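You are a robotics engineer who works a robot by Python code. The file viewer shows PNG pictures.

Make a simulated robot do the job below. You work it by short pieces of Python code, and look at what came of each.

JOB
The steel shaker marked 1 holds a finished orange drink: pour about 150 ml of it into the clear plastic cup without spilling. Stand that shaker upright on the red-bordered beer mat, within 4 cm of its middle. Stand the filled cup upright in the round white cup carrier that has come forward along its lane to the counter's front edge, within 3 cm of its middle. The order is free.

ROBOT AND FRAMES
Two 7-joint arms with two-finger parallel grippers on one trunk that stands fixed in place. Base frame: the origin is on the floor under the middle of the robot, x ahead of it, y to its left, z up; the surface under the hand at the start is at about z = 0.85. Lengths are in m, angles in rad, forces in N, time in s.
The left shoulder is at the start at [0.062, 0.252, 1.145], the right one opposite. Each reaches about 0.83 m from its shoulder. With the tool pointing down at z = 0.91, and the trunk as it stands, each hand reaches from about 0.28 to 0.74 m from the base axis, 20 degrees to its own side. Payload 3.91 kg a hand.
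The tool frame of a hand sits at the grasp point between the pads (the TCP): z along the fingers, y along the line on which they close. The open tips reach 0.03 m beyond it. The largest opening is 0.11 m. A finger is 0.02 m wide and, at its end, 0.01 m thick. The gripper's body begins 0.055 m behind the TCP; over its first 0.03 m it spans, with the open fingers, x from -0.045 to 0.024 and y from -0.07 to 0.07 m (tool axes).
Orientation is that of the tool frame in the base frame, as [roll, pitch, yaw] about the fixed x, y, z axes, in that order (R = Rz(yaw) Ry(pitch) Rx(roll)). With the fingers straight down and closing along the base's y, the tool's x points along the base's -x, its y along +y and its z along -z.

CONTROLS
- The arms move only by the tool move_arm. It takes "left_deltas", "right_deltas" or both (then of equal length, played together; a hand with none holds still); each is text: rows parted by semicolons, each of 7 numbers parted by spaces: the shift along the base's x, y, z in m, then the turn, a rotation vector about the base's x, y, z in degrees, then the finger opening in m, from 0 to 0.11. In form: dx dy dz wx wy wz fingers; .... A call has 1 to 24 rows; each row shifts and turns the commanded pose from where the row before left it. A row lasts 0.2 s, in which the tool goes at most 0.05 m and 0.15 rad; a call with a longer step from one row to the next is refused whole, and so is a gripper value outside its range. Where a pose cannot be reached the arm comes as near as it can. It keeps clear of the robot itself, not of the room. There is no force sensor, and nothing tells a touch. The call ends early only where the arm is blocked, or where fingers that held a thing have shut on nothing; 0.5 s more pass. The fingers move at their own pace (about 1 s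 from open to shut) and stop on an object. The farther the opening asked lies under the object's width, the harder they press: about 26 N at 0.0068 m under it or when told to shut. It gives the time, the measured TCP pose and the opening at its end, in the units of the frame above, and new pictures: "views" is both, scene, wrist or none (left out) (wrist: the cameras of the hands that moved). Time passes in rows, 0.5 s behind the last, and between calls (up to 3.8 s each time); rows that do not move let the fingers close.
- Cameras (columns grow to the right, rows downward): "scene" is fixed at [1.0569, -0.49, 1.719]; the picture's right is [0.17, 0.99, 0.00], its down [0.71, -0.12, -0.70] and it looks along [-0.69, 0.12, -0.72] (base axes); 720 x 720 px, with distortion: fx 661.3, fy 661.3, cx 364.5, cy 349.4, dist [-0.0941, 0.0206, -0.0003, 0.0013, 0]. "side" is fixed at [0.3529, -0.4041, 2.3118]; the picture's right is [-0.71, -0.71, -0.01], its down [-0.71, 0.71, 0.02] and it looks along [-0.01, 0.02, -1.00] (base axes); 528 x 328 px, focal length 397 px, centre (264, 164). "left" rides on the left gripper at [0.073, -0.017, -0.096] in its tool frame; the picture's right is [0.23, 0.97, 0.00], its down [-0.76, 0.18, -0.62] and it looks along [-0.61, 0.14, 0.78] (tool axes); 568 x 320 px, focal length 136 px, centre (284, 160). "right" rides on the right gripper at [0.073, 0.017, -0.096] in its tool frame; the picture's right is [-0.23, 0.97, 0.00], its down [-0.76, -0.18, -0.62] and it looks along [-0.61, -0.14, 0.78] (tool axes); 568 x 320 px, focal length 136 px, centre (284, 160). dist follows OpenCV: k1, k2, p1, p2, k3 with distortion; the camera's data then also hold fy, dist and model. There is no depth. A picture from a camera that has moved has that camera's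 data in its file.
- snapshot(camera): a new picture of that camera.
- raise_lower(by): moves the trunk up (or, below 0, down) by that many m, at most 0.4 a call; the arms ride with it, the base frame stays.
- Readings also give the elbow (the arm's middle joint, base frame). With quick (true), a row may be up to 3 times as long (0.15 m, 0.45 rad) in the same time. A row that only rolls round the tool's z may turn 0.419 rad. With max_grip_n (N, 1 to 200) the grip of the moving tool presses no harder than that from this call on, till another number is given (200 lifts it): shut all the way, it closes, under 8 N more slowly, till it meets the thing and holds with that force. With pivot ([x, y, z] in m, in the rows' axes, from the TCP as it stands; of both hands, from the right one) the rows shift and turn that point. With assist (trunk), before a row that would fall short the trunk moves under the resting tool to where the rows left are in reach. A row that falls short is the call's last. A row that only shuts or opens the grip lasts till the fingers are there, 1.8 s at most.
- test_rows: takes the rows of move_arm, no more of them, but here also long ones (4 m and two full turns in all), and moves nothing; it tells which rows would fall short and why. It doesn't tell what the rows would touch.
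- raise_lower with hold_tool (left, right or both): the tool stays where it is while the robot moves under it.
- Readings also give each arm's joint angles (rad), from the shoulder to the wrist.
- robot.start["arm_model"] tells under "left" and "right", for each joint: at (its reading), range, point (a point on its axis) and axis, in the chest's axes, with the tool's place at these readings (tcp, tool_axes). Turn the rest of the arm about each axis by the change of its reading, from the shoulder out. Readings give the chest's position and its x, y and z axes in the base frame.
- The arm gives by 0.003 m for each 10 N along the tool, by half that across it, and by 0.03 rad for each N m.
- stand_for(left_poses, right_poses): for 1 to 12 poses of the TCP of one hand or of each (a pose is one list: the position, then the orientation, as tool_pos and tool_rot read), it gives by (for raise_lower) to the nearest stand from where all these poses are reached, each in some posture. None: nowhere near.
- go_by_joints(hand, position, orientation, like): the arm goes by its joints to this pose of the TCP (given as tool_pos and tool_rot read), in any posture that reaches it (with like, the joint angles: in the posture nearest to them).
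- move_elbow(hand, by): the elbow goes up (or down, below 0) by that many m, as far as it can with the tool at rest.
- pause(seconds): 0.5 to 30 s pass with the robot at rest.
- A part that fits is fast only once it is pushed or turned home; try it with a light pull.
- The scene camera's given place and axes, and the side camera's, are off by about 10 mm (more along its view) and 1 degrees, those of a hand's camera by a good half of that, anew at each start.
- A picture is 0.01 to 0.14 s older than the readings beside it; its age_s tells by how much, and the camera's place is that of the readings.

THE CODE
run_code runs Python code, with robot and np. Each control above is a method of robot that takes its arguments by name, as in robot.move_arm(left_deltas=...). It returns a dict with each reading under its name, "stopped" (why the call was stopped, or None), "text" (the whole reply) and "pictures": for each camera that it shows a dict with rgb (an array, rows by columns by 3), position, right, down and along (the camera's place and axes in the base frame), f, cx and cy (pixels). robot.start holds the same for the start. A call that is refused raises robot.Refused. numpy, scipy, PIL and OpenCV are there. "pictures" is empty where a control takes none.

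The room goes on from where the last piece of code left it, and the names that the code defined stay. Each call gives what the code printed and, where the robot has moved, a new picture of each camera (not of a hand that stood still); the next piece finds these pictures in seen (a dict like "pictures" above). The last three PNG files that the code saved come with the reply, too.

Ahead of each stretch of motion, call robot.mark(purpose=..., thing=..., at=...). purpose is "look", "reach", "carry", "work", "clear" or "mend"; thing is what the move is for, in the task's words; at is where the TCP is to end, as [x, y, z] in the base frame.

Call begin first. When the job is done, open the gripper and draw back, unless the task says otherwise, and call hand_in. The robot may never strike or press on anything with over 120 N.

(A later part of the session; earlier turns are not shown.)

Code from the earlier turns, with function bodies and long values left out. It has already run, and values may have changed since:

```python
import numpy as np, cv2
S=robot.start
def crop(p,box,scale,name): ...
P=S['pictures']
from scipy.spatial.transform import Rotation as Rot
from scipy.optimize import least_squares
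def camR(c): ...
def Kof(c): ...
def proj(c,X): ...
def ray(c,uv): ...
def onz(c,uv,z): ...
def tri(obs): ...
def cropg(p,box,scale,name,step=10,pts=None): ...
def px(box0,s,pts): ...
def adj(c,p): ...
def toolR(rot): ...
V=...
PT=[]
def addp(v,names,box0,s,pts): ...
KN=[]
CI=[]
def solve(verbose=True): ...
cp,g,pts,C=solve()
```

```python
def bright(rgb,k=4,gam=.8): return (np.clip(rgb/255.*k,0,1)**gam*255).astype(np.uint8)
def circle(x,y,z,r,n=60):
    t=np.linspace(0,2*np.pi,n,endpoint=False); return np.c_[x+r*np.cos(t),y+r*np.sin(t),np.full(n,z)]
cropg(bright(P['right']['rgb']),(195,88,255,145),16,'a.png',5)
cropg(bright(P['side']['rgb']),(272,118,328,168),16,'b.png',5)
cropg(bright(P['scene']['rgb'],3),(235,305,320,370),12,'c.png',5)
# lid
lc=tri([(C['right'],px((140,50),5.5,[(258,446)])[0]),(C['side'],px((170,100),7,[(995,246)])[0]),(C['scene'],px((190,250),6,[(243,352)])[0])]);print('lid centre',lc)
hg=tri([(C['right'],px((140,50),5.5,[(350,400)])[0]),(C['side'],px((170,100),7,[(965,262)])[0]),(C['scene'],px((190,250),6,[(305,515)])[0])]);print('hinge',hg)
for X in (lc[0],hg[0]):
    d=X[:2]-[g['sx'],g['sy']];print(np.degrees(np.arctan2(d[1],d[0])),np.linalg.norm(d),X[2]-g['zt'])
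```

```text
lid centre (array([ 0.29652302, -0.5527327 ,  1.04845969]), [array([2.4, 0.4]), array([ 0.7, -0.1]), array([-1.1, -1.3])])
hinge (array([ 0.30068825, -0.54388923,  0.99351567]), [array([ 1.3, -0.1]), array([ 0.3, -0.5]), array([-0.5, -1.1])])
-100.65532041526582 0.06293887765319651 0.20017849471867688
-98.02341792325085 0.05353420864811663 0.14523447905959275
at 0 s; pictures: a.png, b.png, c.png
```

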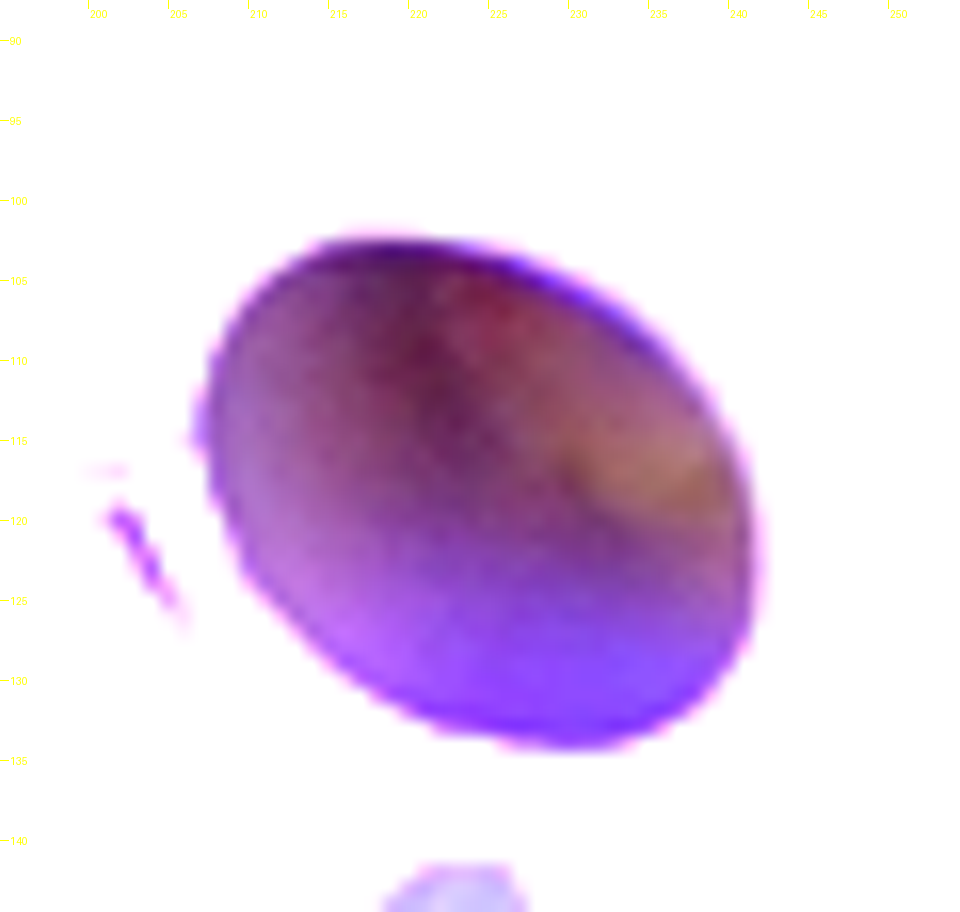

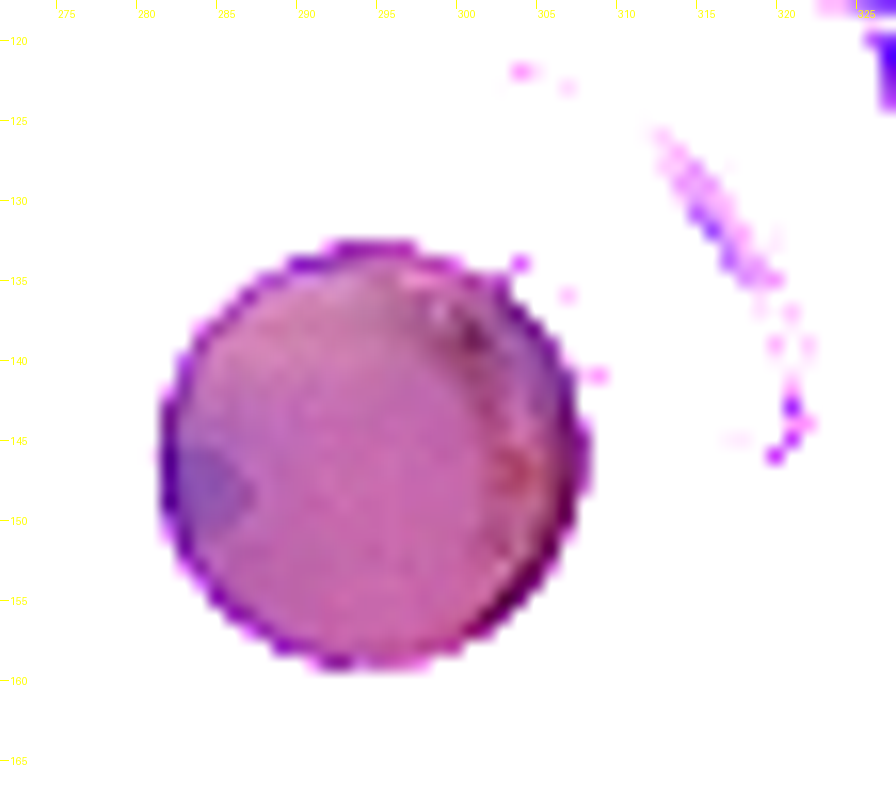

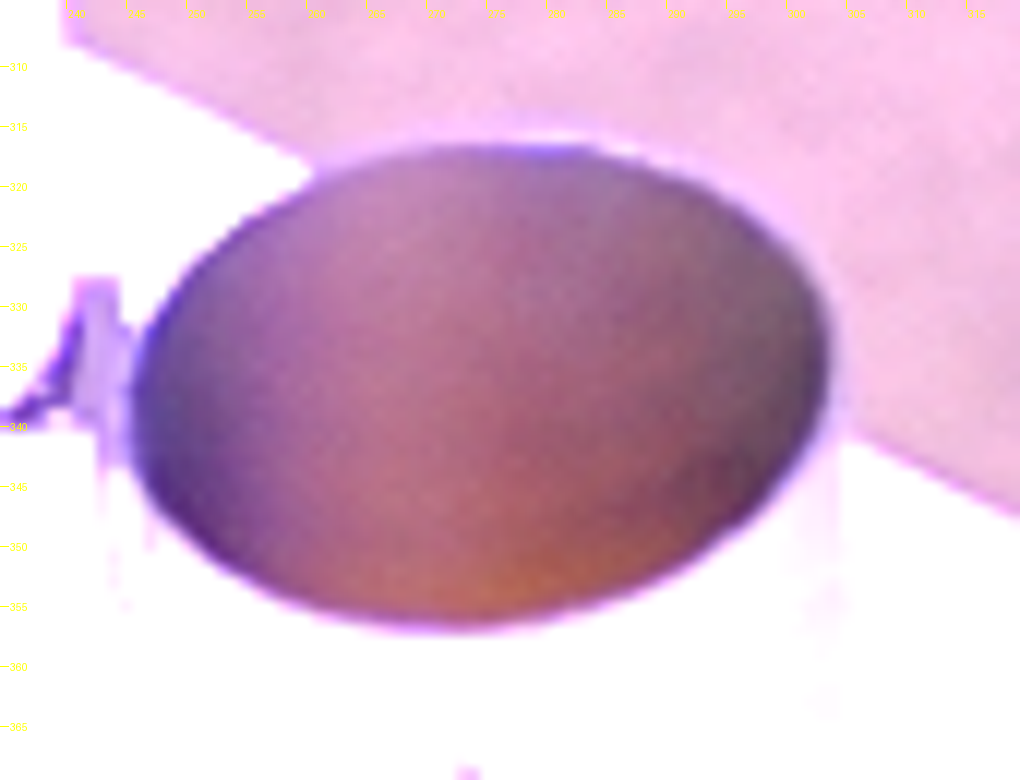

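```python
for uv in [(222,107),(224,111),(230,116),(232,118.5),(238,120.5)]:
    out=[]
    for h in np.arange(0,.14,.001):
        Q=onz(C['right'],uv,g['zt']+h)[0]; out.append((h,np.hypot(Q[0]-g['sx'],Q[1]-g['sy'])-0.0445))
    out=np.array(out); i=np.where(np.diff(np.sign(out[:,1])))[0]; print(uv,out[i,0])
pp=np.vstack([proj(C['right'],circle(g['sx'],g['sy'],g['zt']+h,.0445)) for h in (0.003,.03,.06,.139)])
cropg(bright(P['right']['rgb'],6),(195,88,255,145),16,'a.png',5,pp)
AM=S['arm_model']
def fk(h,q,chest=None):
    m=AM[h]; cpos,cax=chest if chest else (np.array(S['chest position']),np.array(S['chest axes']))
    R=np.eye(3);t=np.zeros(3);ps=[];ax=[]
    for i in range(7):
        p=np.array(m['point'][i]);a=np.array(m['axis'][i]);a=a/np.linalg.norm(a)
        ps.append(R@p+t);ax.append(R@a)
        Ri=Rot.from_rotvec(a*(q[i]-m['at'][i])).as_matrix()
        t=t+R@(p-Ri@p);R=R@Ri
    B=cax.T
    return cpos+B@(R@np.array(m['tcp'])+t),B@R@np.array(m['tool_axes']).T,cpos+np.array(ps)@B.T,np.array(ax)@B.T
for h in('left','right'):
    o=fk(h,S[h+'_joint angles']);print(o[0],o[1].round(3),o[2].round(3))
```

```text
(222, 107) [0.037]
(224, 111) [0.035]
(230, 116) [0.027]
(232, 118.5) [0.034]
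(238, 120.5) [0.037]
[ 0.36395297 -0.02566913  1.30182718] [[-1.    -0.001 -0.001]
 [-0.001  1.     0.   ]
 [ 0.001  0.    -1.   ]] [[ 0.061  0.183  1.147]
 [ 0.061  0.253  1.147]
 [ 0.142  0.259  1.205]
 [ 0.327  0.245  1.348]
 [ 0.356  0.164  1.405]
 [ 0.364 -0.026  1.492]
 [ 0.364 -0.026  1.437]]
[ 0.27593556 -0.33121861  1.23777171] [[-1.    -0.     0.   ]
 [-0.     1.    -0.001]
 [-0.    -0.001 -1.   ]] [[ 0.061 -0.181  1.147]
 [ 0.061 -0.251  1.147]
 [ 0.056 -0.339  1.195]
 [ 0.067 -0.534  1.325]
 [ 0.141 -0.481  1.373]
 [ 0.276 -0.331  1.428]
 [ 0.276 -0.331  1.373]]
at 0 s; pictures: a.png
```

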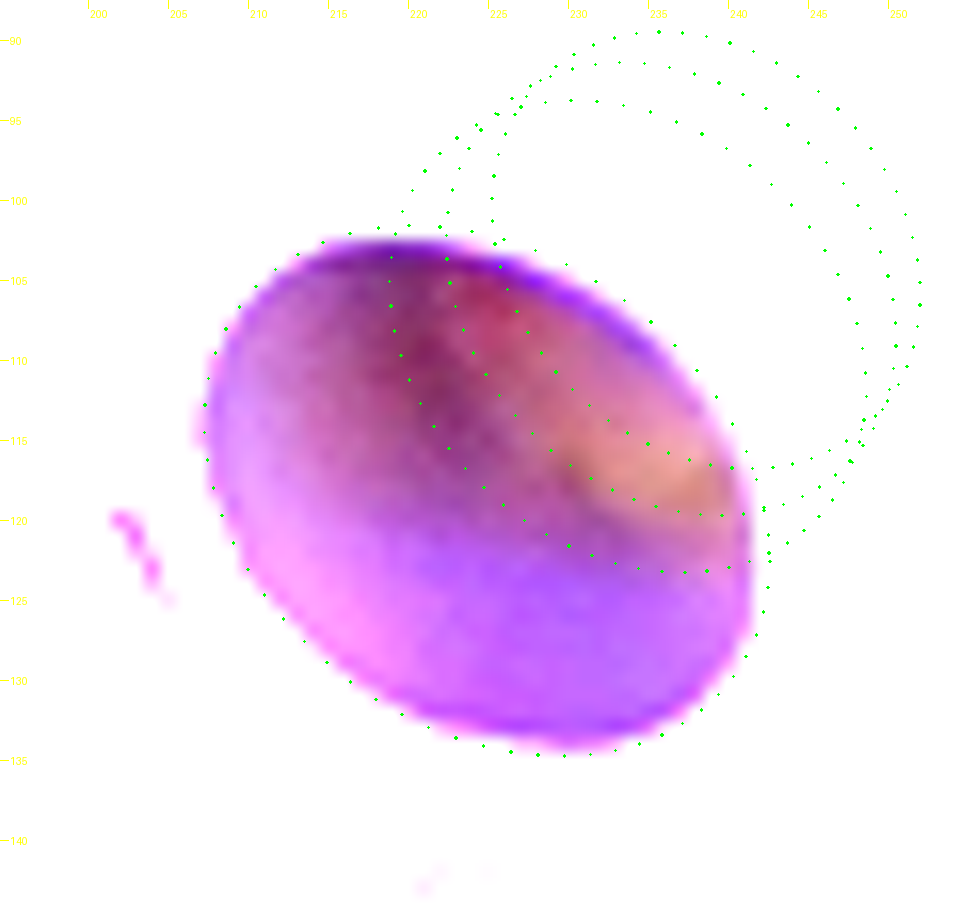

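```python
def Rgrasp(a,p):
    a=np.radians(a);p=np.radians(p)
    z=np.array([np.cos(a)*np.cos(p),np.sin(a)*np.cos(p),-np.sin(p)])
    x=np.array([np.cos(a)*np.sin(p),np.sin(a)*np.sin(p),np.cos(p)])
    return np.c_[x,np.cross(z,x),z]
RNG=np.array(AM['right']['range'])
def ik(h,q,pos,R,chest=None,it=40,clip=True):
    q=np.array(q,float)
    for _ in range(it):
        t,Rc,ps,ax=fk(h,q,chest)
        e=np.r_[pos-t,0.3*Rot.from_matrix(R@Rc.T).as_rotvec()]
        if np.linalg.norm(e)<2e-4: break
        J=np.vstack([np.cross(ax,t-ps).T,0.3*ax.T])
        dq=J.T@np.linalg.solve(J@J.T+1e-4*np.eye(6),e)
        q+=dq*min(1,.4/np.abs(dq).max())
        if clip: q=np.clip(q,RNG[:,0],RNG[:,1])
    return q,np.linalg.norm(e),ps[3],ps[5]
ZT=0.849
SH=np.array([g['sx'],g['sy'],ZT]);CUP=np.array([g['cx'],g['cy'],ZT]);MAT=np.array([.5577,-.6918,ZT+.002])
q0=np.array(S['right_joint angles']);p0=np.array(S['right_tool_pos']);R0=toolR(S['right_tool_rot'])
rng=np.random.default_rng(0)
for a in(-10,-30,-45,-60,-80):
    R=Rgrasp(a,18);pos=SH+[0,0,.075]-.012*R[:,2]
    sols=[]
    for k in range(25):
        q,e,el,w=ik('right',rng.uniform(RNG[:,0],RNG[:,1]),pos,R)
        if e<1e-3: sols.append((q,el))
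    print('a',a)
    sols.sort(key=lambda s:np.linalg.norm(s[0]-q0))
    for q,el in sols[:9]: print('  ',q.round(2),el.round(2))
R=Rgrasp(-45,18);pos=SH+[0,0,.075]-.11*R[:,2]
rv=np.degrees(Rot.from_matrix(R@R0.T).as_rotvec())
print(robot.test_rows(right_deltas=' '.join(f'{v:.4f}' for v in np.r_[pos-p0,rv,.11])))
```

```text
a -10
   [-0.96  0.71  0.81  2.47 -0.48 -0.34 -1.6 ] [-0.17 -0.49  1.09]
   [ 0.08 -0.09  1.09  2.47 -2.06  1.13 -0.6 ] [-0.05 -0.25  0.83]
   [-1.09  0.8   0.84  2.47 -0.73 -0.42 -1.29] [-0.15 -0.51  1.12]
   [ 1.06 -0.24  1.75  2.47 -2.35  2.01 -1.21] [ 0.25 -0.2   0.87]
   [-0.11  0.03  0.98  2.47 -2.07  0.93 -0.47] [-0.1  -0.29  0.86]
   [-0.14  0.05  0.97  2.47 -2.07  0.89 -0.45] [-0.11 -0.29  0.86]
   [-0.57  0.39  0.81  2.47  0.73 -0.42 -3.  ] [-0.18 -0.4   0.97]
   [ 1.59  2.13 -2.09  2.47 -1.02 -0.71 -0.84] [-0.09 -0.55  1.2 ]
   [-0.89  0.66  0.8   2.47  2.86  0.31  1.32] [-0.18 -0.47  1.07]
a -30
a -45
a -60
a -80
   [ 0.38 -0.4   0.43  2.46 -1.13 -1.12 -2.53] [ 0.07 -0.13  0.83]
   [ 0.23  0.07  0.17  2.46 -1.04 -1.59 -2.28] [ 0.02 -0.28  0.82]
   [ 0.2   0.55 -0.05  2.46 -0.83 -2.01 -1.97] [ 0.02 -0.43  0.86]
   [ 0.2   0.5  -0.02  2.46  2.28  1.96  1.13] [ 0.02 -0.41  0.86]
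   [-0.6   2.44  0.12  2.46  0.92 -1.87  0.07] [ 0.3  -0.46  1.25]
   [ 0.2   0.53 -0.03  2.46  2.29  1.99  1.15] [ 0.02 -0.42  0.86]
{'stopped': None, 'text': 'right hand would fall short: row 1 (row 1: joint 4 at its end (1 is at the shoulder); short by 0.191 m and 1.623 rad; the last pose is in reach with the trunk moved by 0.1 m; with assist the robot looks for a place from which the rows are in reach)', 'right hand would fall short': 'row 1 (row 1: joint 4 at its end (1 is at the shoulder); short by 0.191 m and 1.623 rad; the last pose is in reach with the trunk moved by 0.1 m; with assist the robot looks for a place from which the rows are in reach)', 'pictures': {}}
at 0 s; pictures: scene, side
```

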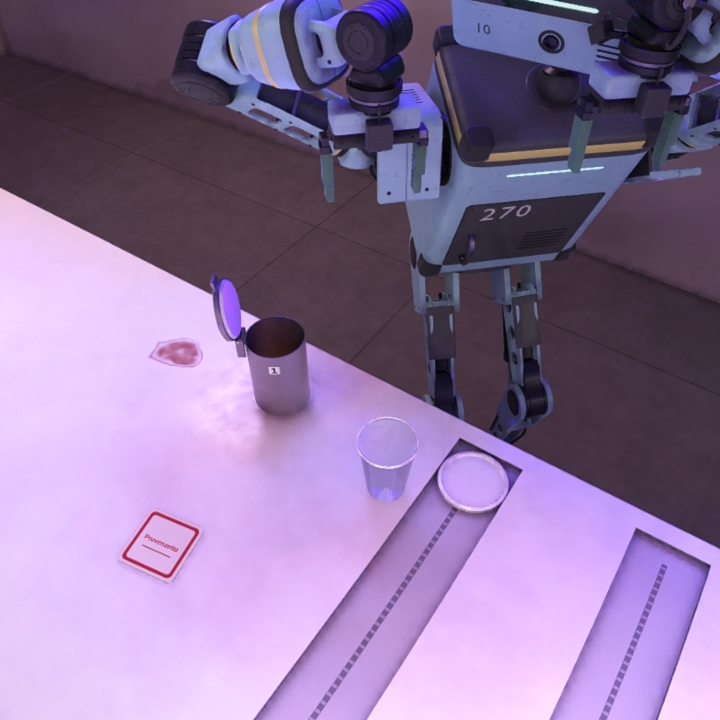

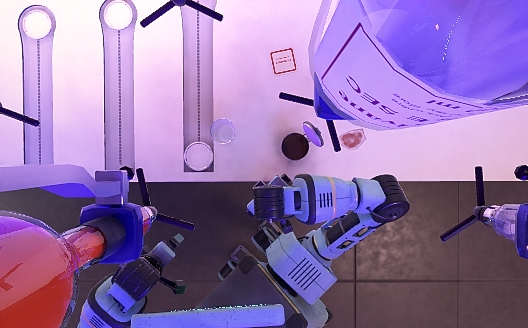

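```python
def Rz(a): return Rot.from_euler('z',a,degrees=True).as_matrix()
def dirv(a): return np.array([np.cos(np.radians(a)),np.sin(np.radians(a)),0])
def pose6(p,R): return [float(v) for v in np.r_[p,Rot.from_matrix(R).as_euler('xyz')]]
HINGE=-99.5;HS=.1394;RS=.046
def plan_poses(a,p,pourdir,phi=85,hg=.075,amat=-50):
    R=Rgrasp(a,p);off=np.array([0,0,hg])-.012*R[:,2]
    out={'pre':(SH+off-.085*dirv(a),R),'grasp':(SH+off,R)}
    lipdir=HINGE+phi; lip=RS*dirv(lipdir)+[0,0,HS]
    for th in(45,70,88):
        Q=Rot.from_rotvec(np.radians(th)*dirv(pourdir+90)).as_matrix()@Rz(pourdir-lipdir)
        L=CUP+[0,0,.113+.025]-.012*dirv(pourdir)
        out[f'pour{th}']=(L+Q@(off-lip),Q@R)
    Q=Rz(amat-a);out['mat']=(MAT+Q@off,Q@R)
    return out
for a,p in((-45,15),(-60,15),(-75,15),(-90,15),(-75,8)):
    pl=plan_poses(a,p,35)
    print(a,p,robot.stand_for(right_poses=[pose6(*v) for v in pl.values()])['text'])
def Vret(th,R=4.45,H=13.6):
    x=np.linspace(-R,R,2001);h=np.clip(H-(R-x)*np.tan(np.radians(th)),0,None)
    return np.trapezoid(2*np.sqrt(R*R-x*x)*h,x)
print({t:round(Vret(t)) for t in range(56,90,2)})
```

```text
-45 15 by: 0.1
-60 15 by: 0.1
-75 15 by: 0.1
-90 15 by: 0.0
-75 8 by: 0.0
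{56: 436, 58: 403, 60: 370, 62: 336, 64: 302, 66: 270, 68: 238, 70: 207, 72: 178, 74: 150, 76: 123, 78: 99, 80: 76, 82: 54, 84: 36, 86: 20, 88: 7}
at 0 s; pictures: scene, side
```

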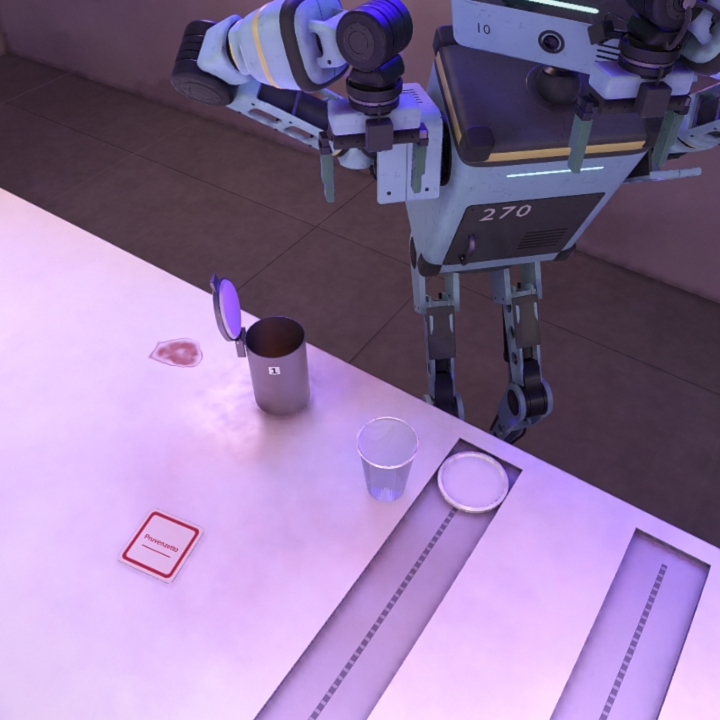

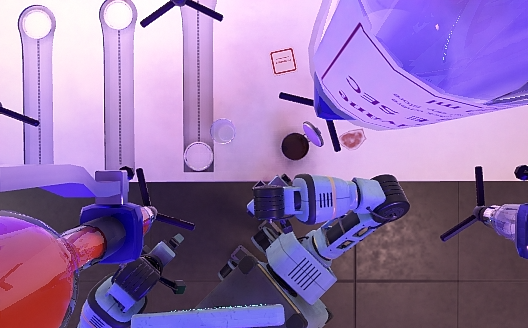

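```python
robot.mark(purpose='reach',thing='steel shaker marked 1',at=[0.302,-0.481,0.928])
r=robot.raise_lower(by=0.1,hold_tool='both');print(r['text'])
```

```text
time: 2.2
left_tool_pos: [0.366, -0.0264, 1.2986]
left_tool_rot: [-3.141, -0.003, 3.142]
left_width: 0.1101
left_joint angles: [2.194, 0.131, -1.442, 1.497, 2.04, -1.778, 1.449]
left_elbow: [0.3001, 0.2659, 1.4118]
right_tool_pos: [0.2775, -0.3324, 1.2344]
right_tool_rot: [3.141, -0.002, -3.141]
right_width: 0.1102
right_joint angles: [0.075, 2.075, 0.456, 2.258, -0.953, 1.515, -2.335]
right_elbow: [0.0455, -0.5379, 1.4233]
trunk travel left (down, up): [-0.508, 0.006]
chest position: [-0.011, -0.0005, 1.2583]
chest axes: [[0.9894, 0.0, -0.1455], [0.0, 1.0, 0.0001], [0.1455, 0.0, 0.9894]]
at 2 s; pictures: scene, side
```

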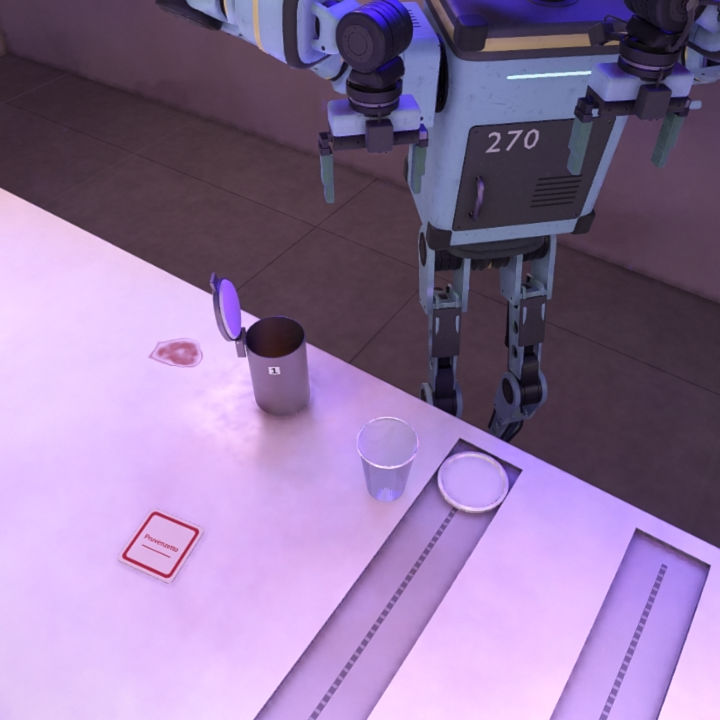

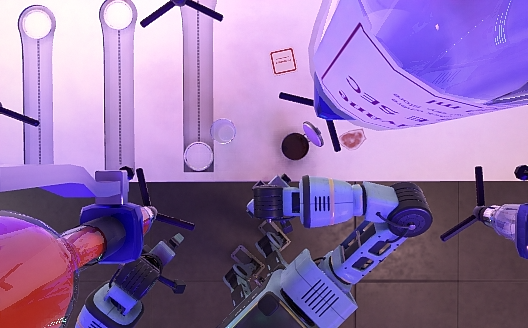

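```python
CH=(np.array(r['chest position']),np.array(r['chest axes']))
q0=np.array(r['right_joint angles']);p0=np.array(r['right_tool_pos']);R0=toolR(r['right_tool_rot'])
print(fk('right',q0,CH)[0],fk('right',q0,CH)[2].round(3))
def rowstr(rows): return '; '.join(' '.join(f'{v:.5f}' for v in row) for row in rows)
def to_rows(p,R,poses):
    rows=[]
    for pp,RR,w in poses:
        rows.append(np.r_[pp-p,np.degrees(Rot.from_matrix(RR@R.T).as_rotvec()),w]);p,R=pp,RR
    return rows
def interp(pa,Ra,pb,Rb,n):
    rv=Rot.from_matrix(Rb@Ra.T).as_rotvec()
    return [(pa+(pb-pa)*s,Rot.from_rotvec(rv*s).as_matrix()@Ra) for s in np.arange(1,n+1)/n]
def track(q,poses):
    out=[]
    for p,R,*_ in poses:
        q,e,el,w=ik('right',q,p,R,CH);out.append((q,e,el,w))
    return out
for a in(-45,-60,-75,-90):
    pl=plan_poses(a,15,35);pos,R=pl['pre']
    sols=[]
    for k in range(40):
        q,e,el,w=ik('right',rng.uniform(RNG[:,0],RNG[:,1]),pos,R,CH)
        if e<1e-3: sols.append((q,el))
    print('a',a)
    sols.sort(key=lambda s:np.linalg.norm(s[0]-q0))
    for q,el in sols[:12]: print('  ',q.round(2),el.round(2))
    print(robot.test_rows(right_deltas=rowstr(to_rows(p0,R0,[(p,R_,.11) for p,R_ in interp(p0,R0,pos,R,20)])))['text'])
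```

```text
[ 0.27804785 -0.33247757  1.23492239] [[ 0.009 -0.182  1.255]
 [ 0.009 -0.252  1.255]
 [ 0.012 -0.34   1.303]
 [ 0.048 -0.538  1.425]
 [ 0.134 -0.483  1.437]
 [ 0.279 -0.333  1.425]
 [ 0.279 -0.333  1.37 ]]
a -45
   [-0.49 -0.4   0.39  2.36 -0.69 -0.39 -2.5 ] [-0.15 -0.13  0.99]
   [-0.61  0.07  0.12  2.36 -1.03 -0.8  -1.89] [-0.2  -0.28  0.99]
   [-0.1   1.16 -0.89  2.36 -0.8  -1.83 -1.14] [-0.01 -0.55  1.1 ]
   [ 2.9   2.04  2.42  2.36 -0.84 -1.77 -1.21] [-0.03 -0.54  1.09]
   [ 2.97  2.01  2.33  2.36 -0.82 -1.8  -1.17] [-0.02 -0.54  1.1 ]
   [-0.59 -0.08  0.2   2.36  2.15  0.66  1.12] [-0.19 -0.23  0.99]
   [-0.49 -0.4   0.39  2.36  2.45  0.39  0.65] [-0.15 -0.13  0.99]
   [-0.46  0.93 -0.44  2.36  2.22  1.6   1.8 ] [-0.09 -0.51  1.07]
   [-0.44  0.95 -0.46  2.36  2.22  1.62  1.81] [-0.08 -0.51  1.07]
   [2.78 2.12 2.57 2.36 2.26 1.69 1.87] [-0.06 -0.53  1.08]
right hand would fall short: row 8, 9, 10, 11, 12, 13, 14, 15, 16, 17, 18, 19, 20 (row 8: joint 4 at its end (1 is at the shoulder); short by 0.005 m and 0.035 rad; another posture of the arm reaches the last pose; with assist the robot looks for a place from which the rows are in reach)
a -60
   [-0.35  0.39 -0.24  2.28 -1.09 -1.51 -1.71] [-0.11 -0.37  0.97]
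   [-0.16  0.76 -0.58  2.28 -0.89 -1.88 -1.47] [-0.04 -0.47  1.01]
   [-0.07  0.85 -0.7   2.28 -0.83 -1.97 -1.39] [-0.02 -0.49  1.02]
   [-0.41 -0.02 -0.    2.28  1.93  1.11  1.25] [-0.14 -0.25  0.96]
   [-0.34  0.44 -0.28  2.28  2.07  1.56  1.46] [-0.11 -0.39  0.97]
   [-0.33  0.47 -0.3   2.28  2.08  1.59  1.47] [-0.1  -0.4   0.97]
   [-0.33  0.47 -0.3   2.28  2.08  1.59  1.47] [-0.1  -0.4   0.97]
right hand would fall short: row 17, 18, 19, 20 (row 17: joint 1, 2 at its end (1 is at the shoulder); short by 0.017 m and 0.122 rad; another posture of the arm reaches the last pose; with assist the robot looks for a place from which the rows are in reach)
a -75
   [-0.17 -0.4   0.15  2.14 -1.49 -1.05 -1.93] [-0.06 -0.13  0.95]
   [-0.05  0.45 -0.44  2.14 -1.04 -1.94 -1.66] [-0.02 -0.39  0.95]
   [-0.01  0.52 -0.5   2.14 -0.98 -2.01 -1.61] [-0.01 -0.41  0.96]
   [-0.17 -0.4   0.16  2.14  1.65  1.05  1.21] [-0.06 -0.13  0.95]
   [-0.17 -0.4   0.15  2.14  1.65  1.05  1.21] [-0.06 -0.13  0.95]
   [-0.17 -0.4   0.15  2.14  1.65  1.05  1.21] [-0.06 -0.13  0.95]
   [-0.17 -0.4   0.15  2.14  1.65  1.05  1.21] [-0.06 -0.13  0.95]
   [-0.17 -0.4   0.15  2.14  1.65  1.05  1.21] [-0.06 -0.13  0.95]
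   [-0.04  0.47 -0.45  2.14  2.11  1.95  1.49] [-0.02 -0.39  0.95]
right hand would fall short: row 17, 18, 19, 20 (row 17: joint 1, 2 at its end (1 is at the shoulder); short by 0.015 m and 0.087 rad; another posture of the arm reaches the last pose; with assist the robot looks for a place from which the rows are in reach)
a -90
   [ 0.06 -0.4   0.19  1.94 -1.63 -1.33 -1.84] [ 0.01 -0.13  0.95]
   [ 0.06 -0.4   0.19  1.94 -1.63 -1.33 -1.84] [ 0.01 -0.13  0.95]
   [ 0.05  0.01 -0.13  1.94 -1.36 -1.76 -1.81] [ 0.01 -0.25  0.92]
   [ 0.06  0.04 -0.16  1.94 -1.33 -1.8  -1.8 ] [ 0.01 -0.26  0.92]
   [ 0.11  0.24 -0.32  1.94 -1.18 -2.01 -1.73] [ 0.02 -0.32  0.93]
   [ 0.11  0.24 -0.32  1.94 -1.18 -2.01 -1.73] [ 0.02 -0.32  0.93]
   [ 0.11  0.24 -0.32  1.94 -1.18 -2.01 -1.73] [ 0.02 -0.32  0.93]
   [ 0.11  0.24 -0.32  1.94 -1.18 -2.01 -1.73] [ 0.02 -0.32  0.93]
   [ 0.07  0.11 -0.21  1.94  1.86  1.87  1.36] [ 0.01 -0.28  0.92]
   [ 0.11  0.24 -0.32  1.94  1.97  2.01  1.41] [ 0.02 -0.32  0.93]
   [ 1.68  0.51 -2.53  1.94  1.18 -2.01  0.09] [ 0.31 -0.4   1.22]
   [ 1.68  0.51 -2.53  1.94  1.18 -2.01  0.09] [ 0.31 -0.4   1.22]
right hand would fall short: row 17, 18, 19, 20 (row 17: joint 1, 2 at its end (1 is at the shoulder); short by 0.015 m and 0.087 rad; another posture of the arm reaches the last pose; with assist the robot looks for a place from which the rows are in reach)
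at 2 s; pictures: scene, side
```

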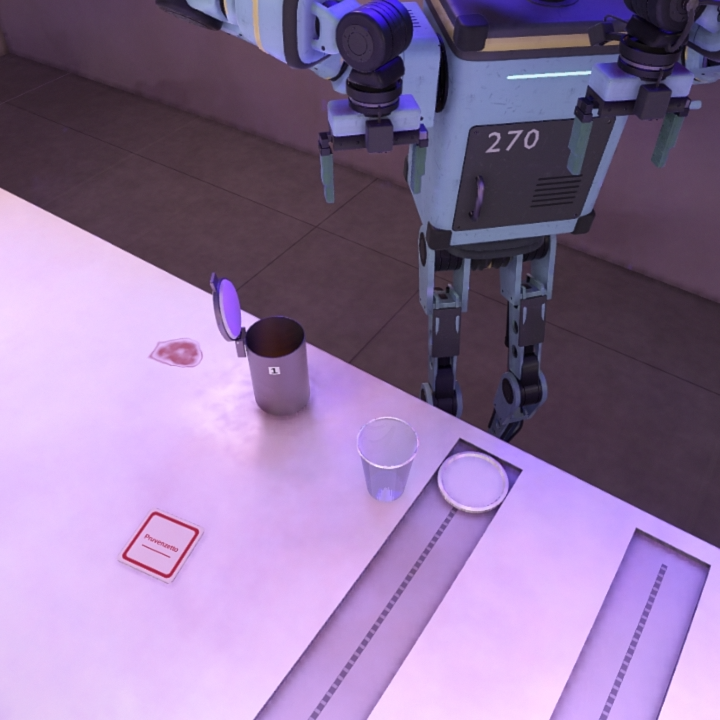

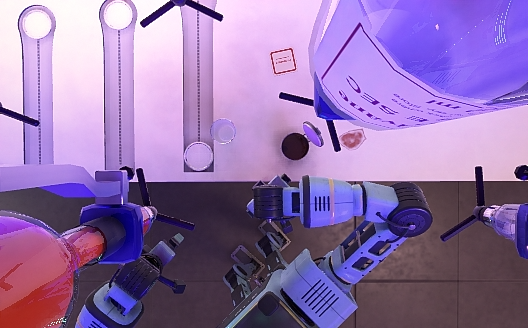

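```python
def ik_q2(pos,R,q,q2):
    q=np.array(q,float);q[1]=q2
    def f(x):
        qq=np.insert(x,1,q2);t,Rc,_,_=fk('right',qq,CH)
        return np.r_[t-pos,.3*Rot.from_matrix(R@Rc.T).as_rotvec()]
    o=least_squares(f,np.delete(q,1));return np.insert(o.x,1,q2)
for a,pd in((-50,20),(-60,20),(-60,45),(-70,45)):
    pl=plan_poses(a,15,pd);pos,R=pl['pre']
    qa=ik_q2(pos,R,[-0.35,0.39,-0.24,2.28,-1.09,-1.51,-1.71],.3)
    print('a',a,'pourdir',pd,qa.round(2))
    if pd==20:
      for s in np.linspace(0,1,11):
        t,Rc,ps,_=fk('right',q0+(qa-q0)*s,CH);print('    ',t.round(3),Rc[:,2].round(2),ps[3].round(2),round(np.linalg.norm((t+.03*Rc[:,2]-SH)[:2]),3))
    q=qa;prev=pl['pre']
    for k in ['grasp','pour45','pour70','pour88','pour45','mat']:
        o=track(q,interp(*prev,*pl[k],10));q,e,el,w=o[-1];prev=pl[k]
        print(' ',k,q.round(2),round(e,4),'el',el.round(2),'wr',w.round(2),'tcp',pl[k][0].round(3),'z',pl[k][1][:,2].round(2))
```

```text
a -50 pourdir 20 [-0.55  0.3  -0.07  2.35 -1.08 -1.16 -1.74]
     [ 0.278 -0.332  1.235] [-0.  0. -1.] [ 0.05 -0.54  1.43] 0.161
     [ 0.306 -0.302  1.198] [ 0.09  0.34 -0.94] [ 0.05 -0.56  1.37] 0.199
     [ 0.333 -0.276  1.177] [ 0.21  0.62 -0.76] [ 0.05 -0.58  1.31] 0.236
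     [ 0.359 -0.261  1.166] [ 0.37  0.78 -0.51] [ 0.04 -0.59  1.25] 0.26
     [ 0.382 -0.263  1.157] [ 0.55  0.8  -0.25] [ 0.02 -0.58  1.19] 0.267
     [ 0.4   -0.282  1.144] [ 0.73  0.68 -0.02] [-0.01 -0.56  1.13] 0.255
     [ 0.406 -0.315  1.12 ] [0.89 0.44 0.13] [-0.04 -0.54  1.09] 0.227
     [ 0.396 -0.353  1.083] [0.98 0.13 0.16] [-0.07 -0.5   1.05] 0.184
     [ 0.366 -0.389  1.035] [ 0.97 -0.21  0.09] [-0.11 -0.46  1.02] 0.13
     [ 0.315 -0.413  0.98 ] [ 0.85 -0.52 -0.06] [-0.14 -0.41  1.  ] 0.071
     [ 0.246 -0.417  0.927] [ 0.62 -0.74 -0.26] [-0.17 -0.35  0.99] 0.068
  grasp [-0.4   0.42  0.07  2.21 -0.84 -1.11 -1.79] 0.0002 el [-0.12 -0.39  0.98] wr [ 0.18 -0.34  0.98] tcp [ 0.301 -0.482  0.927] z [ 0.62 -0.74 -0.26]
  pour45 [ 0.32  0.67 -0.25  2.19  0.09 -1.73 -2.78] 0.0 el [ 0.08 -0.45  1.  ] wr [ 0.32 -0.31  1.12] tcp [ 0.428 -0.382  0.983] z [ 0.54 -0.4  -0.74]
  pour70 [ 1.02  0.94 -0.96  2.01  0.66 -2.01 -2.56] 0.0021 el [ 0.19 -0.51  1.13] wr [ 0.39 -0.28  1.18] tcp [ 0.434 -0.38   1.018] z [ 0.22 -0.52 -0.83]
  pour88 [ 1.59  0.87 -1.59  1.79  1.08 -2.01 -2.53] 0.0002 el [ 0.24 -0.49  1.22] wr [ 0.45 -0.26  1.19] tcp [ 0.446 -0.375  1.04 ] z [-0.03 -0.61 -0.79]
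  pour45 [ 1.35  1.18 -1.61  2.19  0.5  -1.48 -2.  ] 0.0 el [ 0.15 -0.55  1.2 ] wr [ 0.32 -0.31  1.12] tcp [ 0.428 -0.382  0.983] z [ 0.54 -0.4  -0.74]
  mat [ 1.12  1.03 -1.53  1.06 -0.17 -0.88 -1.05] 0.0001 el [ 0.17 -0.52  1.14] wr [ 0.43 -0.54  0.98] tcp [ 0.55  -0.683  0.929] z [ 0.62 -0.74 -0.26]
a -60 pourdir 20 [-0.37  0.3  -0.19  2.28 -1.12 -1.43 -1.75]
     [ 0.278 -0.332  1.235] [-0.  0. -1.] [ 0.05 -0.54  1.43] 0.161
     [ 0.312 -0.302  1.203] [ 0.12  0.36 -0.93] [ 0.05 -0.56  1.37] 0.2
     [ 0.346 -0.277  1.187] [ 0.27  0.63 -0.73] [ 0.05 -0.58  1.31] 0.237
     [ 0.378 -0.267  1.181] [ 0.45  0.77 -0.45] [ 0.04 -0.59  1.25] 0.261
     [ 0.405 -0.275  1.177] [ 0.63  0.76 -0.16] [ 0.02 -0.58  1.19] 0.265
     [ 0.424 -0.301  1.165] [0.8  0.59 0.07] [ 0.   -0.56  1.13] 0.25
     [ 0.429 -0.338  1.139] [0.93 0.31 0.22] [-0.02 -0.54  1.08] 0.22
     [ 0.417 -0.377  1.098] [ 0.97 -0.04  0.24] [-0.05 -0.5   1.04] 0.178
     [ 0.383 -0.407  1.044] [ 0.91 -0.38  0.14] [-0.07 -0.45  1.  ] 0.125
     [ 0.329 -0.42   0.983] [ 0.75 -0.66 -0.04] [-0.1  -0.4   0.98] 0.067
     [ 0.26  -0.407  0.927] [ 0.48 -0.84 -0.26] [-0.12 -0.35  0.96] 0.068
  grasp [-0.28  0.41 -0.02  2.18 -0.9  -1.34 -1.77] 0.0002 el [-0.09 -0.39  0.97] wr [ 0.21 -0.32  0.98] tcp [ 0.302 -0.481  0.927] z [ 0.48 -0.84 -0.26]
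  pour45 [ 0.32  0.53 -0.27  2.16 -0.21 -1.79 -2.82] 0.0 el [ 0.09 -0.41  0.97] wr [ 0.33 -0.28  1.11] tcp [ 0.428 -0.38   0.982] z [ 0.51 -0.55 -0.66]
  pour70 [ 0.67  0.59 -0.5   2.02 -0.04 -2.01 -3.  ] 0.078 el [ 0.17 -0.43  1.02] wr [ 0.39 -0.25  1.16] tcp [ 0.434 -0.378  1.017] z [ 0.22 -0.65 -0.72]
  pour88 [ 1.71  0.8  -1.82  1.81  1.05 -2.01 -2.4 ] 0.0002 el [ 0.26 -0.47  1.25] wr [ 0.44 -0.24  1.17] tcp [ 0.446 -0.374  1.039] z [ 0.01 -0.73 -0.69]
  pour45 [ 1.54  1.07 -1.86  2.16  0.47 -1.65 -1.8 ] 0.0 el [ 0.19 -0.53  1.21] wr [ 0.33 -0.28  1.11] tcp [ 0.428 -0.38   0.982] z [ 0.51 -0.55 -0.66]
  mat [ 1.27  1.02 -1.8   1.06 -0.1  -0.89 -0.94] 0.0001 el [ 0.19 -0.52  1.16] wr [ 0.43 -0.54  0.98] tcp [ 0.55  -0.683  0.929] z [ 0.62 -0.74 -0.26]
a -60 pourdir 45 [-0.37  0.3  -0.19  2.28 -1.12 -1.43 -1.75]
  grasp [-0.28  0.41 -0.02  2.18 -0.9  -1.34 -1.77] 0.0002 el [-0.09 -0.39  0.97] wr [ 0.21 -0.32  0.98] tcp [ 0.302 -0.481  0.927] z [ 0.48 -0.84 -0.26]
  pour45 [ 0.23  0.97 -0.27  2.15  0.26 -1.31 -2.84] 0.0 el [ 0.05 -0.52  1.06] wr [ 0.31 -0.36  1.11] tcp [ 0.447 -0.416  0.982] z [ 0.7  -0.28 -0.66]
  pour70 [ 0.73  1.01 -0.7   2.1   0.37 -1.76 -3.  ] 0.0002 el [ 0.13 -0.52  1.11] wr [ 0.36 -0.32  1.15] tcp [ 0.451 -0.412  1.017] z [ 0.48 -0.5  -0.72]
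  pour88 [ 1.25  0.98 -1.26  1.99  0.55 -1.95 -3.  ] 0.0002 el [ 0.2  -0.51  1.17] wr [ 0.4  -0.28  1.17] tcp [ 0.46  -0.403  1.039] z [ 0.32 -0.65 -0.69]
  pour45 [ 0.91  1.31 -1.17  2.15  0.32 -1.17 -2.38] 0.0 el [ 0.1  -0.57  1.18] wr [ 0.31 -0.36  1.11] tcp [ 0.447 -0.416  0.982] z [ 0.7  -0.28 -0.66]
  mat [ 0.82  0.97 -0.97  1.06 -0.32 -0.83 -1.28] 0.0001 el [ 0.15 -0.51  1.1 ] wr [ 0.43 -0.54  0.98] tcp [ 0.55  -0.683  0.929] z [ 0.62 -0.74 -0.26]
a -70 pourdir 45 [-0.2   0.3  -0.28  2.19 -1.14 -1.67 -1.75]
  grasp [-0.17  0.42 -0.09  2.11 -0.93 -1.56 -1.74] 0.0001 el [-0.06 -0.39  0.96] wr [ 0.24 -0.31  0.98] tcp [ 0.304 -0.48   0.927] z [ 0.33 -0.91 -0.26]
  pour45 [ 0.23  0.85 -0.3   2.16 -0.01 -1.4  -2.8 ] 0.0 el [ 0.06 -0.5   1.03] wr [ 0.31 -0.33  1.09] tcp [ 0.447 -0.414  0.981] z [ 0.71 -0.42 -0.57]
  pour70 [ 0.64  0.92 -0.66  2.12  0.09 -1.81 -3.  ] 0.0002 el [ 0.13 -0.51  1.08] wr [ 0.35 -0.3   1.13] tcp [ 0.451 -0.411  1.015] z [ 0.52 -0.6  -0.6 ]
  pour88 [ 1.13  0.95 -1.21  2.02  0.29 -2.01 -3.  ] 0.0002 el [ 0.2  -0.51  1.14] wr [ 0.38 -0.26  1.14] tcp [ 0.459 -0.402  1.037] z [ 0.39 -0.73 -0.56]
  pour45 [ 0.79  1.21 -1.08  2.16  0.13 -1.37 -2.3 ] 0.0 el [ 0.11 -0.55  1.15] wr [ 0.31 -0.33  1.09] tcp [ 0.447 -0.414  0.981] z [ 0.71 -0.42 -0.57]
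  mat [ 0.77  0.95 -0.86  1.06 -0.35 -0.82 -1.33] 0.0001 el [ 0.15 -0.51  1.09] wr [ 0.43 -0.54  0.98] tcp [ 0.55  -0.683  0.929] z [ 0.62 -0.74 -0.26]
at 2 s; pictures: none, as the robot has not moved
```

```python
SHO=fk('right',q0,CH)[2][1]
def swivel(ps):
    s,e,w=ps[1],ps[3],ps[5];u=(w-s)/np.linalg.norm(w-s)
    d=np.array([0,0,-1.]);d=d-u*(d@u);d/=np.linalg.norm(d);rr=np.cross(d,u)
    return np.degrees(np.arctan2((e-s)@rr,(e-s)@d))
def best_q(pos,R,q):
    mid=RNG.mean(1);half=(RNG[:,1]-RNG[:,0])/2
    def f(x):
        t,Rc,_,_=fk('right',x,CH)
        return np.r_[100*(t-pos),30*Rot.from_matrix(R@Rc.T).as_rotvec(),((x-mid)/half)**4]
    o=least_squares(f,q,max_nfev=40);q=o.x
    return q,np.min(np.minimum(q-RNG[:,0],RNG[:,1]-q)),swivel(fk('right',q,CH)[2])
import time;t0=time.time()
for p in(5,15):
  for a in(-30,-45,-60):
    for pd in(20,45,70,90):
        pl=plan_poses(a,p,pd,phi=87)
        q=ik('right',[1.,1,-1,2,.5,-1.7,-2.7],*pl['pour88'],CH,clip=False)[0]
        q,m,sw=best_q(*pl['pour88'],q)
        print(p,a,pd,q.round(2),'margin',round(m,2),'swivel',round(sw))
print(time.time()-t0)
```

```text
5 -30 20 [ 1.9   1.02 -1.9   1.85  1.37 -1.56 -2.63] margin 0.37 swivel 101
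5 -30 45 [ 1.95  1.1  -1.96  1.85  1.31 -1.41 -3.13] margin -0.12 swivel 101
5 -30 70 [ 2.08  1.1  -2.14  1.76  1.38 -1.18 -3.64] margin -0.64 swivel 106
5 -30 90 [ 2.08  1.08 -2.17  1.66  1.48 -1.06 -4.08] margin -1.08 swivel 108
5 -45 20 [ 1.95  0.92 -2.04  1.93  1.19 -1.65 -2.44] margin 0.35 swivel 106
5 -45 45 [ 1.95  1.09 -2.03  2.    1.01 -1.45 -2.89] margin 0.11 swivel 104
5 -45 70 [ 2.16  1.15 -2.29  1.95  1.02 -1.07 -3.34] margin -0.34 swivel 109
5 -45 90 [ 2.43  1.01 -2.72  1.84  1.21 -0.62 -3.68] margin -0.68 swivel 125
5 -60 20 [ 1.98  0.78 -2.19  1.95  1.07 -1.76 -2.25] margin 0.25 swivel 114
5 -60 45 [ 1.88  1.06 -2.06  2.09  0.7  -1.57 -2.7 ] margin 0.3 swivel 105
5 -60 70 [ 2.01  1.23 -2.21  2.08  0.58 -1.11 -3.09] margin -0.09 swivel 107
5 -60 90 [ 2.34  1.18 -2.64  1.95  0.61 -0.62 -3.29] margin -0.29 swivel 117
15 -30 20 [ 1.94  0.9  -1.99  1.71  1.5  -1.65 -2.66] margin 0.34 swivel 105
15 -30 45 [ 1.97  0.98 -2.02  1.76  1.36 -1.54 -3.1 ] margin -0.1 swivel 105
15 -30 70 [ 2.09  1.   -2.2   1.74  1.33 -1.3  -3.54] margin -0.54 swivel 110
15 -30 90 [ 2.2   0.96 -2.37  1.69  1.39 -1.07 -3.9 ] margin -0.9 swivel 117
15 -45 20 [ 1.98  0.81 -2.11  1.78  1.36 -1.71 -2.46] margin 0.3 swivel 111
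15 -45 45 [ 1.98  0.96 -2.09  1.9   1.1  -1.57 -2.86] margin 0.14 swivel 108
15 -45 70 [ 2.12  1.05 -2.28  1.92  1.   -1.24 -3.25] margin -0.25 swivel 111
15 -45 90 [ 2.35  0.98 -2.61  1.87  1.05 -0.84 -3.52] margin -0.52 swivel 123
15 -60 20 [ 2.01  0.68 -2.25  1.81  1.26 -1.78 -2.27] margin 0.22 swivel 119
15 -60 45 [ 1.94  0.92 -2.15  1.99  0.85 -1.68 -2.64] margin 0.33 swivel 110
15 -60 70 [ 2.    1.11 -2.21  2.05  0.62 -1.32 -3.01] margin -0.01 swivel 109
15 -60 90 [ 2.2   1.15 -2.47  1.99  0.56 -0.89 -3.24] margin -0.23 swivel 115
0.8614795207977295
at 2 s; pictures: none, as the robot has not moved
```

```python
def boxpts(x,y,z,d=.008):
    ax=[np.linspace(a,b,max(2,int(np.ceil((b-a)/d))+1)) for a,b in(x,y,z)]
    G=np.array(np.meshgrid(*ax,indexing='ij')).reshape(3,-1).T
    m=np.zeros(len(G),bool)
    for i,(a,b) in enumerate((x,y,z)): m|=np.isclose(G[:,i],a)|np.isclose(G[:,i],b)
    return G[m]
def handpts(w):
    h=w/2
    return np.vstack([boxpts((-.01,.01),(h,h+.015),(-.055,.03),.005),boxpts((-.01,.01),(-h-.015,-h),(-.055,.03),.005),
      boxpts((-.045,.024),(-.07,.07),(-.085,-.055)),boxpts((-.05,.04),(-.07,.07),(-.12,-.085)),boxpts((.05,.095),(-.008,.042),(-.13,-.08)),boxpts((-.05,.05),(-.05,.05),(-.24,-.12),.02)])
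def d_cyl(X,c,r0,r1,h):
    z=X[:,2]-c[2];rr=r0+(r1-r0)*np.clip(z/h,0,1)
    a=np.linalg.norm(X[:,:2]-c[:2],axis=1)-rr;b=z-h
    return np.where((a>0)&(b>0),np.hypot(a,b),np.maximum(a,b))
def d_lid(X,c,hinge):
    ctr=c+.066*dirv(hinge)+[0,0,.203];n=dirv(hinge)*np.cos(.25)-np.array([0,0,np.sin(.25)])
    d=X-ctr;ax=np.abs(d@n)-.006;ra=np.linalg.norm(d-np.outer(d@n,n),axis=1)-.055
    return np.where((ax>0)&(ra>0),np.hypot(ax,ra),np.maximum(ax,ra))
HP=handpts(.11)
def clear(p,R):
    X=p+HP@R.T
    return np.array([d_cyl(X,SH,.047,.047,.14).min(),d_lid(X,SH,HINGE).min(),d_cyl(X,CUP,.028,.044,.114).min()])
A_,P_=-60,15
RG=Rgrasp(A_,P_);PG=SH+[0,0,.073]-.012*RG[:,2]
print('grasp clear',clear(PG,RG))
for back,up,q2 in((.10,.05,.5),(.10,.05,.7),(.11,.03,.6),(.09,.06,.6)):
    pos=PG-back*dirv(A_)+[0,0,up]
    qa=ik_q2(pos,RG,[-0.35,0.39,-0.24,2.28,-1.09,-1.51,-1.71],q2)
    o=[fk('right',q0+(qa-q0)*s,CH) for s in np.linspace(0,1,41)]
    cl=np.array([clear(t,R) for t,R,_,_ in o]);T=np.array([x[0] for x in o])
    u=(pos-p0)/np.linalg.norm(pos-p0);dev=np.linalg.norm((T-p0)-np.outer((T-p0)@u,u),axis=1).max()
    print(back,up,qa.round(2),cl.min(0).round(3),'len',np.linalg.norm(np.diff(T,axis=0),axis=1).sum().round(3),'dev',dev.round(3))
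# row paths with a small bow
pos=PG-.09*dirv(A_)+[0,0,.02]
pl=plan_poses(A_,P_,35,phi=87,hg=.073)
for bow in([.04,0,0],[.08,0,0],[.05,.05,0],[0,.06,0],[.1,.05,0]):
  for pw in(.6,1,1.5):
    rv=Rot.from_matrix(RG@R0.T).as_rotvec()
    ps=[(p0+(pos-p0)*s+np.array(bow)*np.sin(np.pi*s),Rot.from_rotvec(rv*s**pw).as_matrix()@R0,.11) for s in np.arange(1,17)/16]
    ps+=[(PG,RG,.11),(PG+[0,0,.05],RG,.11)]+[(*pl[k],.11) for k in('pour45','pour70','pour88')]
    print(bow,pw,robot.test_rows(right_deltas=rowstr(to_rows(p0,R0,ps)))['text'][:170])
```

```text
grasp clear [0.00800087 0.07411397 0.14015252]
0.1 0.05 [-0.3   0.5  -0.34  2.44 -1.06 -1.72 -1.79] [0.008 0.062 0.097] len 0.525 dev 0.154
0.1 0.05 [-0.19  0.7  -0.51  2.44 -0.97 -1.92 -1.67] [0.007 0.062 0.093] len 0.538 dev 0.16
0.11 0.03 [-0.25  0.6  -0.48  2.39 -1.05 -1.82 -1.67] [-0.004  0.066  0.08 ] len 0.537 dev 0.162
0.09 0.06 [-0.25  0.6  -0.36  2.46 -0.99 -1.8  -1.77] [0.01  0.056 0.102] len 0.534 dev 0.154
[0.04, 0, 0] 0.6 right hand would fall short: row 13, 14, 15, 16, 17, 18, 19, 20, 21 (row 13: joint 1, 2, 6 at its end (1 is at the shoulder); short by 0.007 m and 0.035 rad; another post
[0.04, 0, 0] 1 right hand would fall short: row 14, 15, 16, 17, 18, 19, 20, 21 (row 14: joint 1, 2 at its end (1 is at the shoulder); short by 0.015 m and 0.105 rad; another posture of 
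[0.04, 0, 0] 1.5 right hand would fall short: row 14, 15, 16, 17, 18, 19, 20, 21 (row 14: joint 1, 2 at its end (1 is at the shoulder); short by 0.005 m and 0.052 rad; another posture of 
[0.08, 0, 0] 0.6 right hand would fall short: row 14, 15, 16, 17, 18, 19, 20, 21 (row 14: joint 1, 2, 6, 7 at its end (1 is at the shoulder); short by 0.025 m and 0.087 rad; another postu
[0.08, 0, 0] 1 right hand would fall short: row 14, 15, 16, 17, 18, 19, 20, 21 (row 14: joint 1, 2 at its end (1 is at the shoulder); short by 0.015 m and 0.087 rad; another posture of 
[0.08, 0, 0] 1.5 right hand would fall short: row 14, 15, 16, 17, 18, 19, 20, 21 (row 14: joint 1, 2 at its end (1 is at the shoulder); short by 0.004 m and 0.035 rad; another posture of 
[0.05, 0.05, 0] 0.6 right hand would fall short: row 11, 12, 13, 14, 15, 16, 17, 18, 19, 20, 21 (row 11: joint 2, 6 at its end (1 is at the shoulder); short by 0.02 m and 0.105 rad; another 
[0.05, 0.05, 0] 1 right hand would fall short: row 13, 14, 15, 16, 17, 18, 19, 20, 21 (row 13: joint 1, 2, 6 at its end (1 is at the shoulder); short by 0.016 m and 0.105 rad; another post
[0.05, 0.05, 0] 1.5 right hand would fall short: row 14, 15, 16, 17, 18, 19, 20, 21 (row 14: joint 1, 2 at its end (1 is at the shoulder); short by 0.019 m and 0.157 rad; another posture of 
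[0, 0.06, 0] 0.6 right hand would fall short: row 9, 10, 11, 12, 13, 14, 15, 16, 17, 18, 19, 20, 21 (row 9: joint 2, 4, 6 at its end (1 is at the shoulder); short by 0.009 m and 0.052 rad
[0, 0.06, 0] 1 right hand would fall short: row 12, 13, 14, 15, 16, 17, 18, 19, 20, 21 (row 12: joint 1, 2, 6 at its end (1 is at the shoulder); short by 0.008 m and 0.052 rad; another 
[0, 0.06, 0] 1.5 right hand would fall short: row 13, 14, 15, 16, 17, 18, 19, 20, 21 (row 13: joint 1, 2 at its end (1 is at the shoulder); short by 0.004 m and 0.035 rad; another posture
[0.1, 0.05, 0] 0.6 right hand would fall short: row 11, 12, 13, 14, 15, 16, 17, 18, 19, 20, 21 (row 11: joint 2, 6, 7 at its end (1 is at the shoulder); short by 0.021 m and 0.105 rad; anot
[0.1, 0.05, 0] 1 right hand would fall short: row 13, 14, 15, 16, 17, 18, 19, 20, 21 (row 13: joint 1, 2 at its end (1 is at the shoulder); short by 0.014 m and 0.07 rad; another posture 
[0.1, 0.05, 0] 1.5 right hand would fall short: row 14, 15, 16, 17, 18, 19, 20, 21 (row 14: joint 1, 2 at its end (1 is at the shoulder); short by 0.019 m and 0.14 rad; another posture of t
at 2 s; pictures: scene, side
```

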